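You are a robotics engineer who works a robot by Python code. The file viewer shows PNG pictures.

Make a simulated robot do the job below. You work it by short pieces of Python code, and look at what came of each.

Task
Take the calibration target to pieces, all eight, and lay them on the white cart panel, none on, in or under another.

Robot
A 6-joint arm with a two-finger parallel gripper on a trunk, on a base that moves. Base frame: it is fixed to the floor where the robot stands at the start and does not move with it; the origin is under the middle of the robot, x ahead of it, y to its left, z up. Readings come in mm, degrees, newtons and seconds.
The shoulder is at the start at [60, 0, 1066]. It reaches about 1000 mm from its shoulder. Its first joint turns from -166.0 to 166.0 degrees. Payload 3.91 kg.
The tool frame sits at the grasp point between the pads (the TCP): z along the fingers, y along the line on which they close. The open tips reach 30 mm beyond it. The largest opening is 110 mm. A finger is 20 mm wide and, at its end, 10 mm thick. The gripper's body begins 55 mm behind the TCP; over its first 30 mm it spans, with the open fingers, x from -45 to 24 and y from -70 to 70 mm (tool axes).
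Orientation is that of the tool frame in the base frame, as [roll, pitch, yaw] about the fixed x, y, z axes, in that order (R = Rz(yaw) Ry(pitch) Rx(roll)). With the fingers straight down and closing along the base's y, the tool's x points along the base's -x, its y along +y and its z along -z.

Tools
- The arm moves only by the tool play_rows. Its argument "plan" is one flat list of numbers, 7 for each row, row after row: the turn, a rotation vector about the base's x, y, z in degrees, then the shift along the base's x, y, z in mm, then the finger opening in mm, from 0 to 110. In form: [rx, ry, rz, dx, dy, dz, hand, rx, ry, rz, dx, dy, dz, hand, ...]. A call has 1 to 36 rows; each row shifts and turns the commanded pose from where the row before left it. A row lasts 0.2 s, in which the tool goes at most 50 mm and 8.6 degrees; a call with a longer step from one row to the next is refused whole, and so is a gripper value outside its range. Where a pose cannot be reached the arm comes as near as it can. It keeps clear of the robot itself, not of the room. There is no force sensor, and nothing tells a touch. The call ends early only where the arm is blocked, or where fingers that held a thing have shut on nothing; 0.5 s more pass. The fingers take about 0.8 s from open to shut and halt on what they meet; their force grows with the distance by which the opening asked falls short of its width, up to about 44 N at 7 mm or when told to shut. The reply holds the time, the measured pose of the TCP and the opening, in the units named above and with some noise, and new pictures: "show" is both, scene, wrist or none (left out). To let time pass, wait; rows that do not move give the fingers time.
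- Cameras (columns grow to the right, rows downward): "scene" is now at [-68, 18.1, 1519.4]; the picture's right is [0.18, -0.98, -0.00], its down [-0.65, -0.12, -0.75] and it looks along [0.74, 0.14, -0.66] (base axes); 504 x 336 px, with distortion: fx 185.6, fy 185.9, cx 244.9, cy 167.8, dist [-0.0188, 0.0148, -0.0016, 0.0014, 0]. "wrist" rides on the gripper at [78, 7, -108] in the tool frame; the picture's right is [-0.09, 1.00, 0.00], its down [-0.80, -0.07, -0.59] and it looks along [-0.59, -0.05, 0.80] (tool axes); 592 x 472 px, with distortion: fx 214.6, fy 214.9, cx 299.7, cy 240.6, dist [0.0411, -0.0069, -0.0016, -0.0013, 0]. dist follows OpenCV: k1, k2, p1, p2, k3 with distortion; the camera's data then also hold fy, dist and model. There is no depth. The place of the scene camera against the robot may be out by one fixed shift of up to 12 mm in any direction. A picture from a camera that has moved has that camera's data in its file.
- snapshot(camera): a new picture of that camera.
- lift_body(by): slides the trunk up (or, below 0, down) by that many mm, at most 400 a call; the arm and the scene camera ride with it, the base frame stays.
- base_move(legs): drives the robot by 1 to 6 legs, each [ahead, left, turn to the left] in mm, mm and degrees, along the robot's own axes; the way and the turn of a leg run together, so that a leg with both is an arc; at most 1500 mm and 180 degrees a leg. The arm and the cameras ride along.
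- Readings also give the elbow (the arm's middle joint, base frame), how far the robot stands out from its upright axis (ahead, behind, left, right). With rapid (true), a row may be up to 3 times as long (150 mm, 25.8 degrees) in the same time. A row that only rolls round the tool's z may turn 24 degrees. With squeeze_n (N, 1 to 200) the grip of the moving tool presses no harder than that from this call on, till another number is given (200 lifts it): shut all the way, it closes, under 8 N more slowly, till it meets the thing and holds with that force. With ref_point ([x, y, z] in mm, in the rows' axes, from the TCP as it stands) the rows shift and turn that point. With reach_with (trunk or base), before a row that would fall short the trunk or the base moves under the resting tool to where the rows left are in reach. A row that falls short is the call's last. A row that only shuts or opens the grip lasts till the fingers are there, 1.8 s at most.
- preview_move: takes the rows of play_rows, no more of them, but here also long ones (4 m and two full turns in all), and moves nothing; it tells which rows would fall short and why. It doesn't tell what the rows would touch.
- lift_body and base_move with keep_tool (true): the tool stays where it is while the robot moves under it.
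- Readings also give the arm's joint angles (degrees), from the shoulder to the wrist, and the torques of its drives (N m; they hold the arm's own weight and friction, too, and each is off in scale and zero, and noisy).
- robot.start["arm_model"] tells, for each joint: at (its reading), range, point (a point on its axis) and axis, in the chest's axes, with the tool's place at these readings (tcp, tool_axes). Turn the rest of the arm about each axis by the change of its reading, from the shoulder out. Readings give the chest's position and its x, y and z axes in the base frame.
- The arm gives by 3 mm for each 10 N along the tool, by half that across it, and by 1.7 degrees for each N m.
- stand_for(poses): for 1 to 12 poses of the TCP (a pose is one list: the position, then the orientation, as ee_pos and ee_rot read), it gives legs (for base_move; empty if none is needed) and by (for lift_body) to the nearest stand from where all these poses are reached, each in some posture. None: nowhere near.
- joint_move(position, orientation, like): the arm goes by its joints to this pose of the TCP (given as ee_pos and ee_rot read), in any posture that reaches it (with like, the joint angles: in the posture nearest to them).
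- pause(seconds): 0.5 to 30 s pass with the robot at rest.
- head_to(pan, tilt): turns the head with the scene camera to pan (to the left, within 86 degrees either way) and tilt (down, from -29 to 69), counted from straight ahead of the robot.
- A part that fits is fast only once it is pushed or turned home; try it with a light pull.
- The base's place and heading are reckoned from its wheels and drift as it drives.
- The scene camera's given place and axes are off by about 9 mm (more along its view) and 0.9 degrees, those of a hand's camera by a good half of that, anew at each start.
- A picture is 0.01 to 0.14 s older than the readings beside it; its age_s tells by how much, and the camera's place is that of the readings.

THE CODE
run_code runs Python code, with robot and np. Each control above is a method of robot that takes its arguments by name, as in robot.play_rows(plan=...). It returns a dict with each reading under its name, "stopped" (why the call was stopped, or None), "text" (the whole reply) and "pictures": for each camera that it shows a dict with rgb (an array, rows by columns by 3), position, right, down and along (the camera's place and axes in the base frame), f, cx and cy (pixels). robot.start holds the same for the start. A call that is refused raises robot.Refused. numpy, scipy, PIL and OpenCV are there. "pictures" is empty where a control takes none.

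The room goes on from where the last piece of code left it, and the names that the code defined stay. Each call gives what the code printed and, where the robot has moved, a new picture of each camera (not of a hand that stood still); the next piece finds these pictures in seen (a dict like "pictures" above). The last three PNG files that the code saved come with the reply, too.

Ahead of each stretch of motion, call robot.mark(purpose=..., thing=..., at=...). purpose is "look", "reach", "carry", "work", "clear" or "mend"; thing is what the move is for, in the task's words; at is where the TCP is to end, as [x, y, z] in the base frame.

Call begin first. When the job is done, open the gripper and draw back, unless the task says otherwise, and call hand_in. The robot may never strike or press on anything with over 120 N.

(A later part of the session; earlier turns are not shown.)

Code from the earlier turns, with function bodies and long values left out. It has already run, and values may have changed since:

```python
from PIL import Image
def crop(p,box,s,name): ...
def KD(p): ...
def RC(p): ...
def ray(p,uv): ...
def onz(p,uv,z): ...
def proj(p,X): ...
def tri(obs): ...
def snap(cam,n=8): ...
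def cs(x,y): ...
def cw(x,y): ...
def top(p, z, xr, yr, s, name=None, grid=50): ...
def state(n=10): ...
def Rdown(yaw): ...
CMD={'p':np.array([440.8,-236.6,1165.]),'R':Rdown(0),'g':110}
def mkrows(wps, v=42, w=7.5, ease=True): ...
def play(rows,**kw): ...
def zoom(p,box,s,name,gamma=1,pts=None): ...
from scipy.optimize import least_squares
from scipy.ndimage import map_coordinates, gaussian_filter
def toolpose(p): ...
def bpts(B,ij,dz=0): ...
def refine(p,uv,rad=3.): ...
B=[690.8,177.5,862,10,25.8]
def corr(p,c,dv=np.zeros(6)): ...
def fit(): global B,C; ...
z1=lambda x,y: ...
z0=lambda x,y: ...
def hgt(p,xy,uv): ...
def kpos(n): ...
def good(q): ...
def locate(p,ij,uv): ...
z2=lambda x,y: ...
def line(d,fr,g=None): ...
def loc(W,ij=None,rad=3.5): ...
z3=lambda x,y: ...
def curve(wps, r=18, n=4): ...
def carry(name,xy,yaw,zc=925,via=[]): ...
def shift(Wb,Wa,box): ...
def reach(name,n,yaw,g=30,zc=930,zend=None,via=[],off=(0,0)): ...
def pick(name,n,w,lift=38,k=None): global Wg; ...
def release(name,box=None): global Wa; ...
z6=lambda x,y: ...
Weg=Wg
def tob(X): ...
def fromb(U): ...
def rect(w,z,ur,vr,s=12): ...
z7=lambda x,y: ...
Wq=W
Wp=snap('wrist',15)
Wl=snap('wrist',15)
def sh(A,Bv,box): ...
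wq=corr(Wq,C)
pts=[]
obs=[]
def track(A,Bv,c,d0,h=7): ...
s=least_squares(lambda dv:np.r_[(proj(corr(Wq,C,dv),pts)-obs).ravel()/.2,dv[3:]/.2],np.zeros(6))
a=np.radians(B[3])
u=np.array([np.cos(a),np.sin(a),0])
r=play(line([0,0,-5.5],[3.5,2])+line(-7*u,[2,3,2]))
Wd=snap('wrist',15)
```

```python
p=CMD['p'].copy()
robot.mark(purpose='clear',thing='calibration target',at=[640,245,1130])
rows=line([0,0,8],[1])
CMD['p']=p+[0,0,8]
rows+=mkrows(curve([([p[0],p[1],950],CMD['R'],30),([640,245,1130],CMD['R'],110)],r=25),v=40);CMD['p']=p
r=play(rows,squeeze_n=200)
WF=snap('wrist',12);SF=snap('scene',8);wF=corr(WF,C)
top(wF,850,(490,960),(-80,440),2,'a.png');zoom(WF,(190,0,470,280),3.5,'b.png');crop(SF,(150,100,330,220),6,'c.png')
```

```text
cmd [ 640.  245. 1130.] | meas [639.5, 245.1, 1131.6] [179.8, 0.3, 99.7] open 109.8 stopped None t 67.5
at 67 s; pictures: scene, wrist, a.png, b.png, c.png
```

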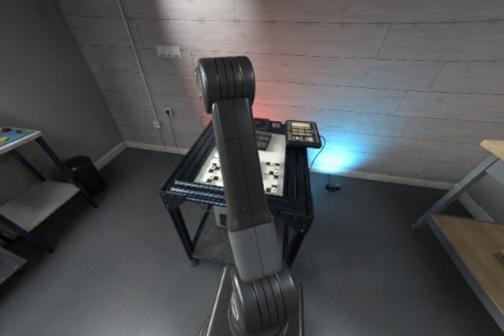

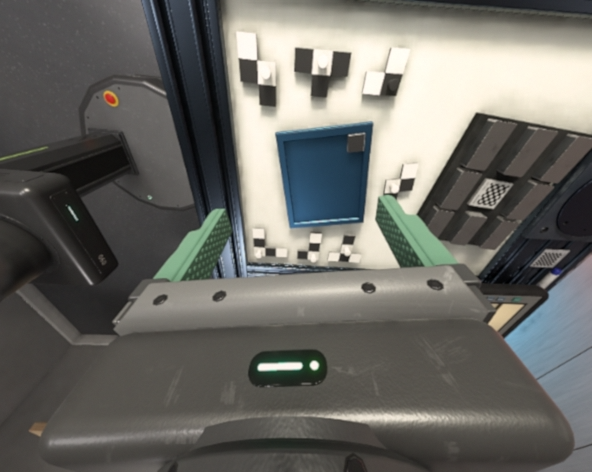

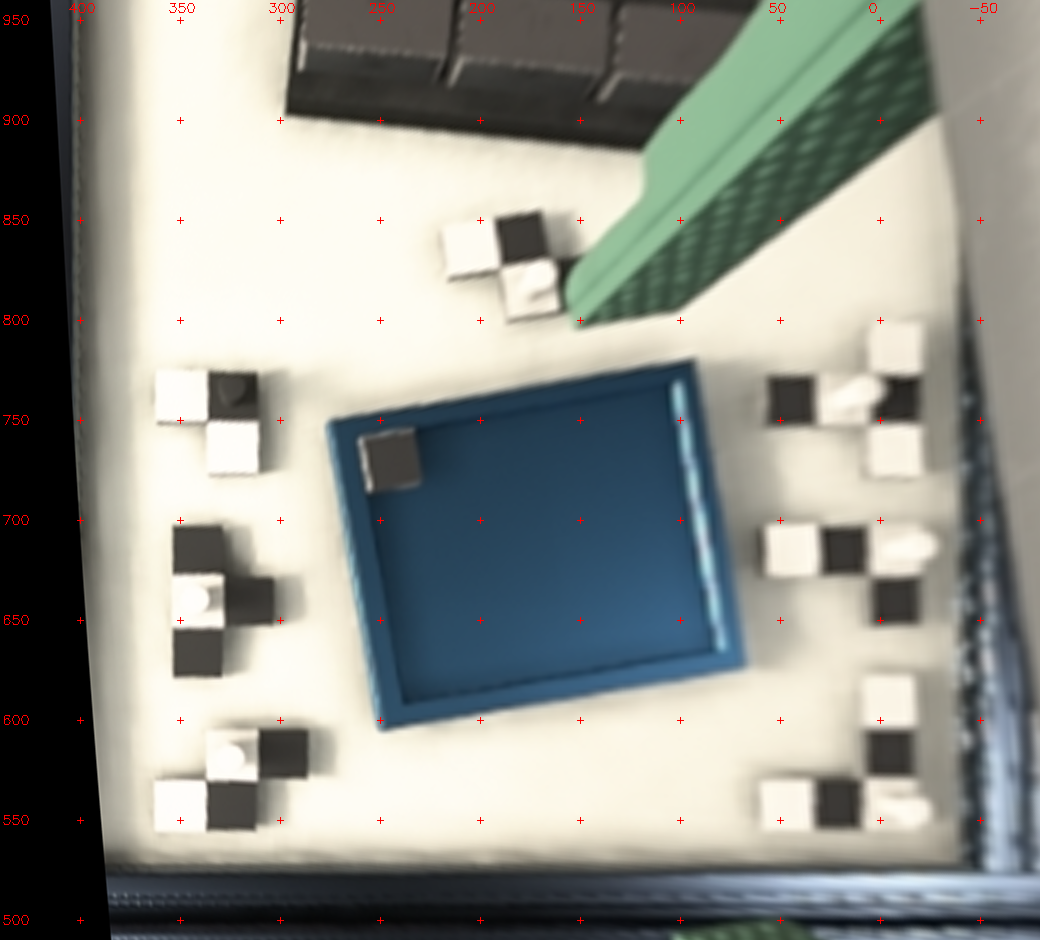

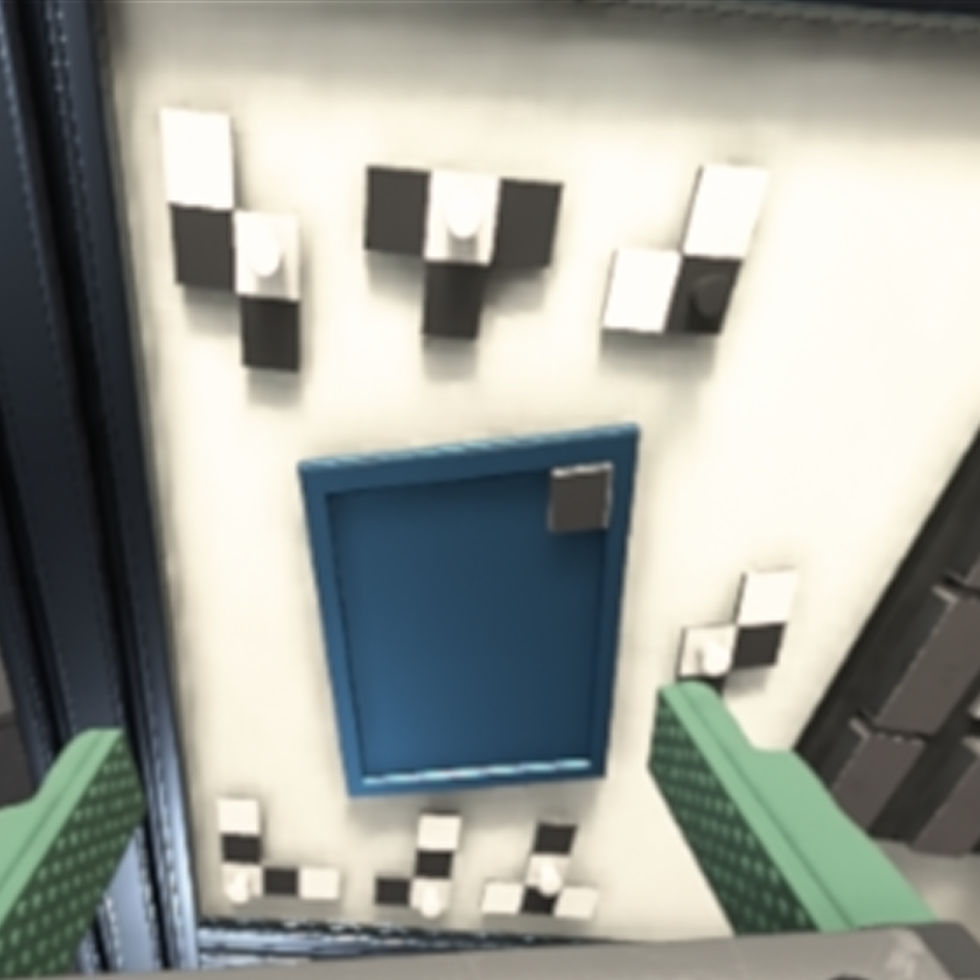

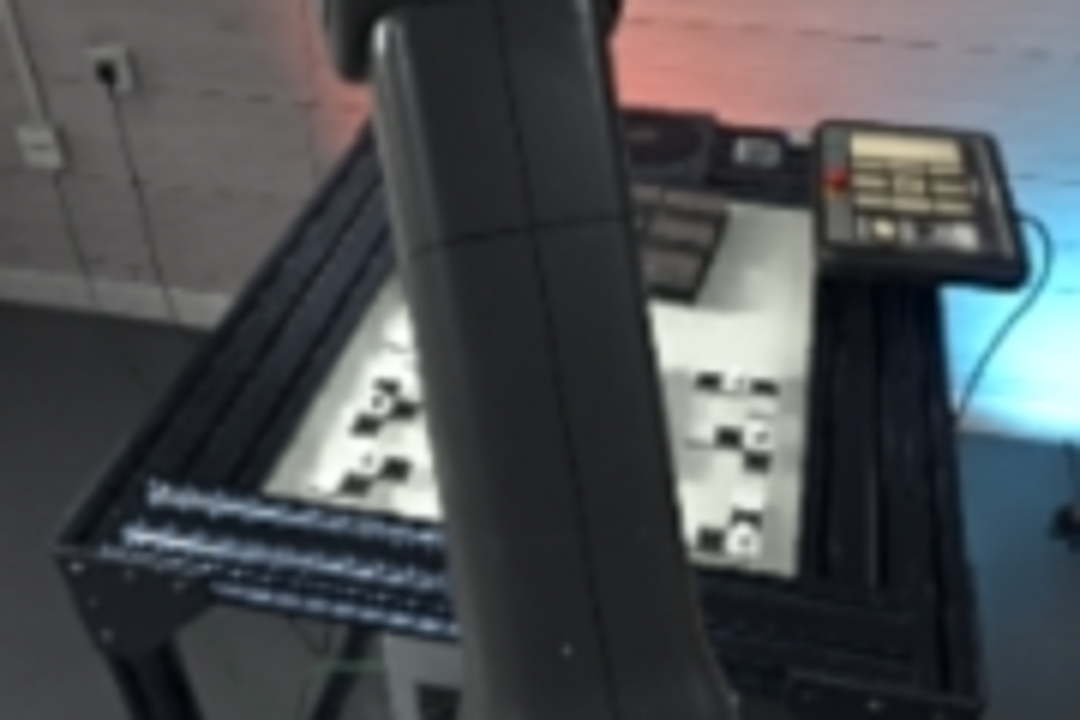

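```python
for n,V in [('before',Wq),('pinched',Wp),('after pull',Wl),('after drag',Wd)]:
    v=corr(V,C);out=[]
    for z,u0,vs,mode in [(862,62.5,np.arange(73.5,75.5,.5),'peak'),(859.5,75,np.arange(77,83,1.),'edge')]:
        us=np.arange(u0-5,u0+5,.02)
        pr=np.mean([map_coordinates(V['rgb'][...,0].astype(float),proj(v,fromb(np.c_[us,np.full(len(us),q),np.full(len(us),z)]))[:,::-1].T,order=3) for q in vs],0)
        out.append(us[np.argmax(np.gradient(pr))])
    print(n,np.round(out,2),round(out[1]-out[0],2))
Image.fromarray(np.hstack([rect(corr(V,C),860,(28,84),(40,96),8) for V in (Wq,Wl,Wd)])).save('a.png')
```

```text
before [61.18 74.76] 13.58
pinched [61.96 75.32] 13.36
after pull [62.54 76.12] 13.58
after drag [61.12 74.42] 13.3
at 67 s; pictures: a.png
```

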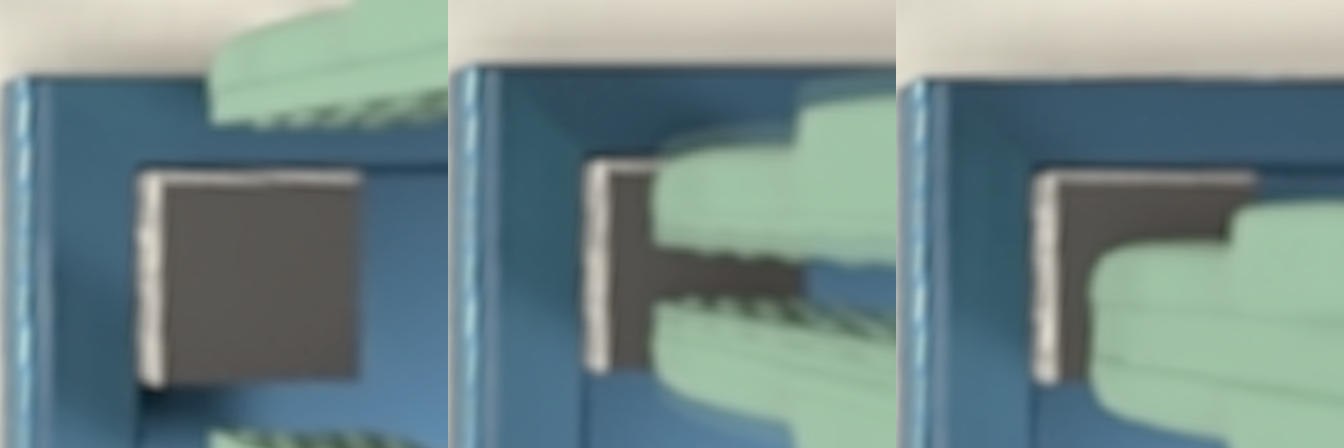

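Request:
hand_in()

```text
Handed in.
```

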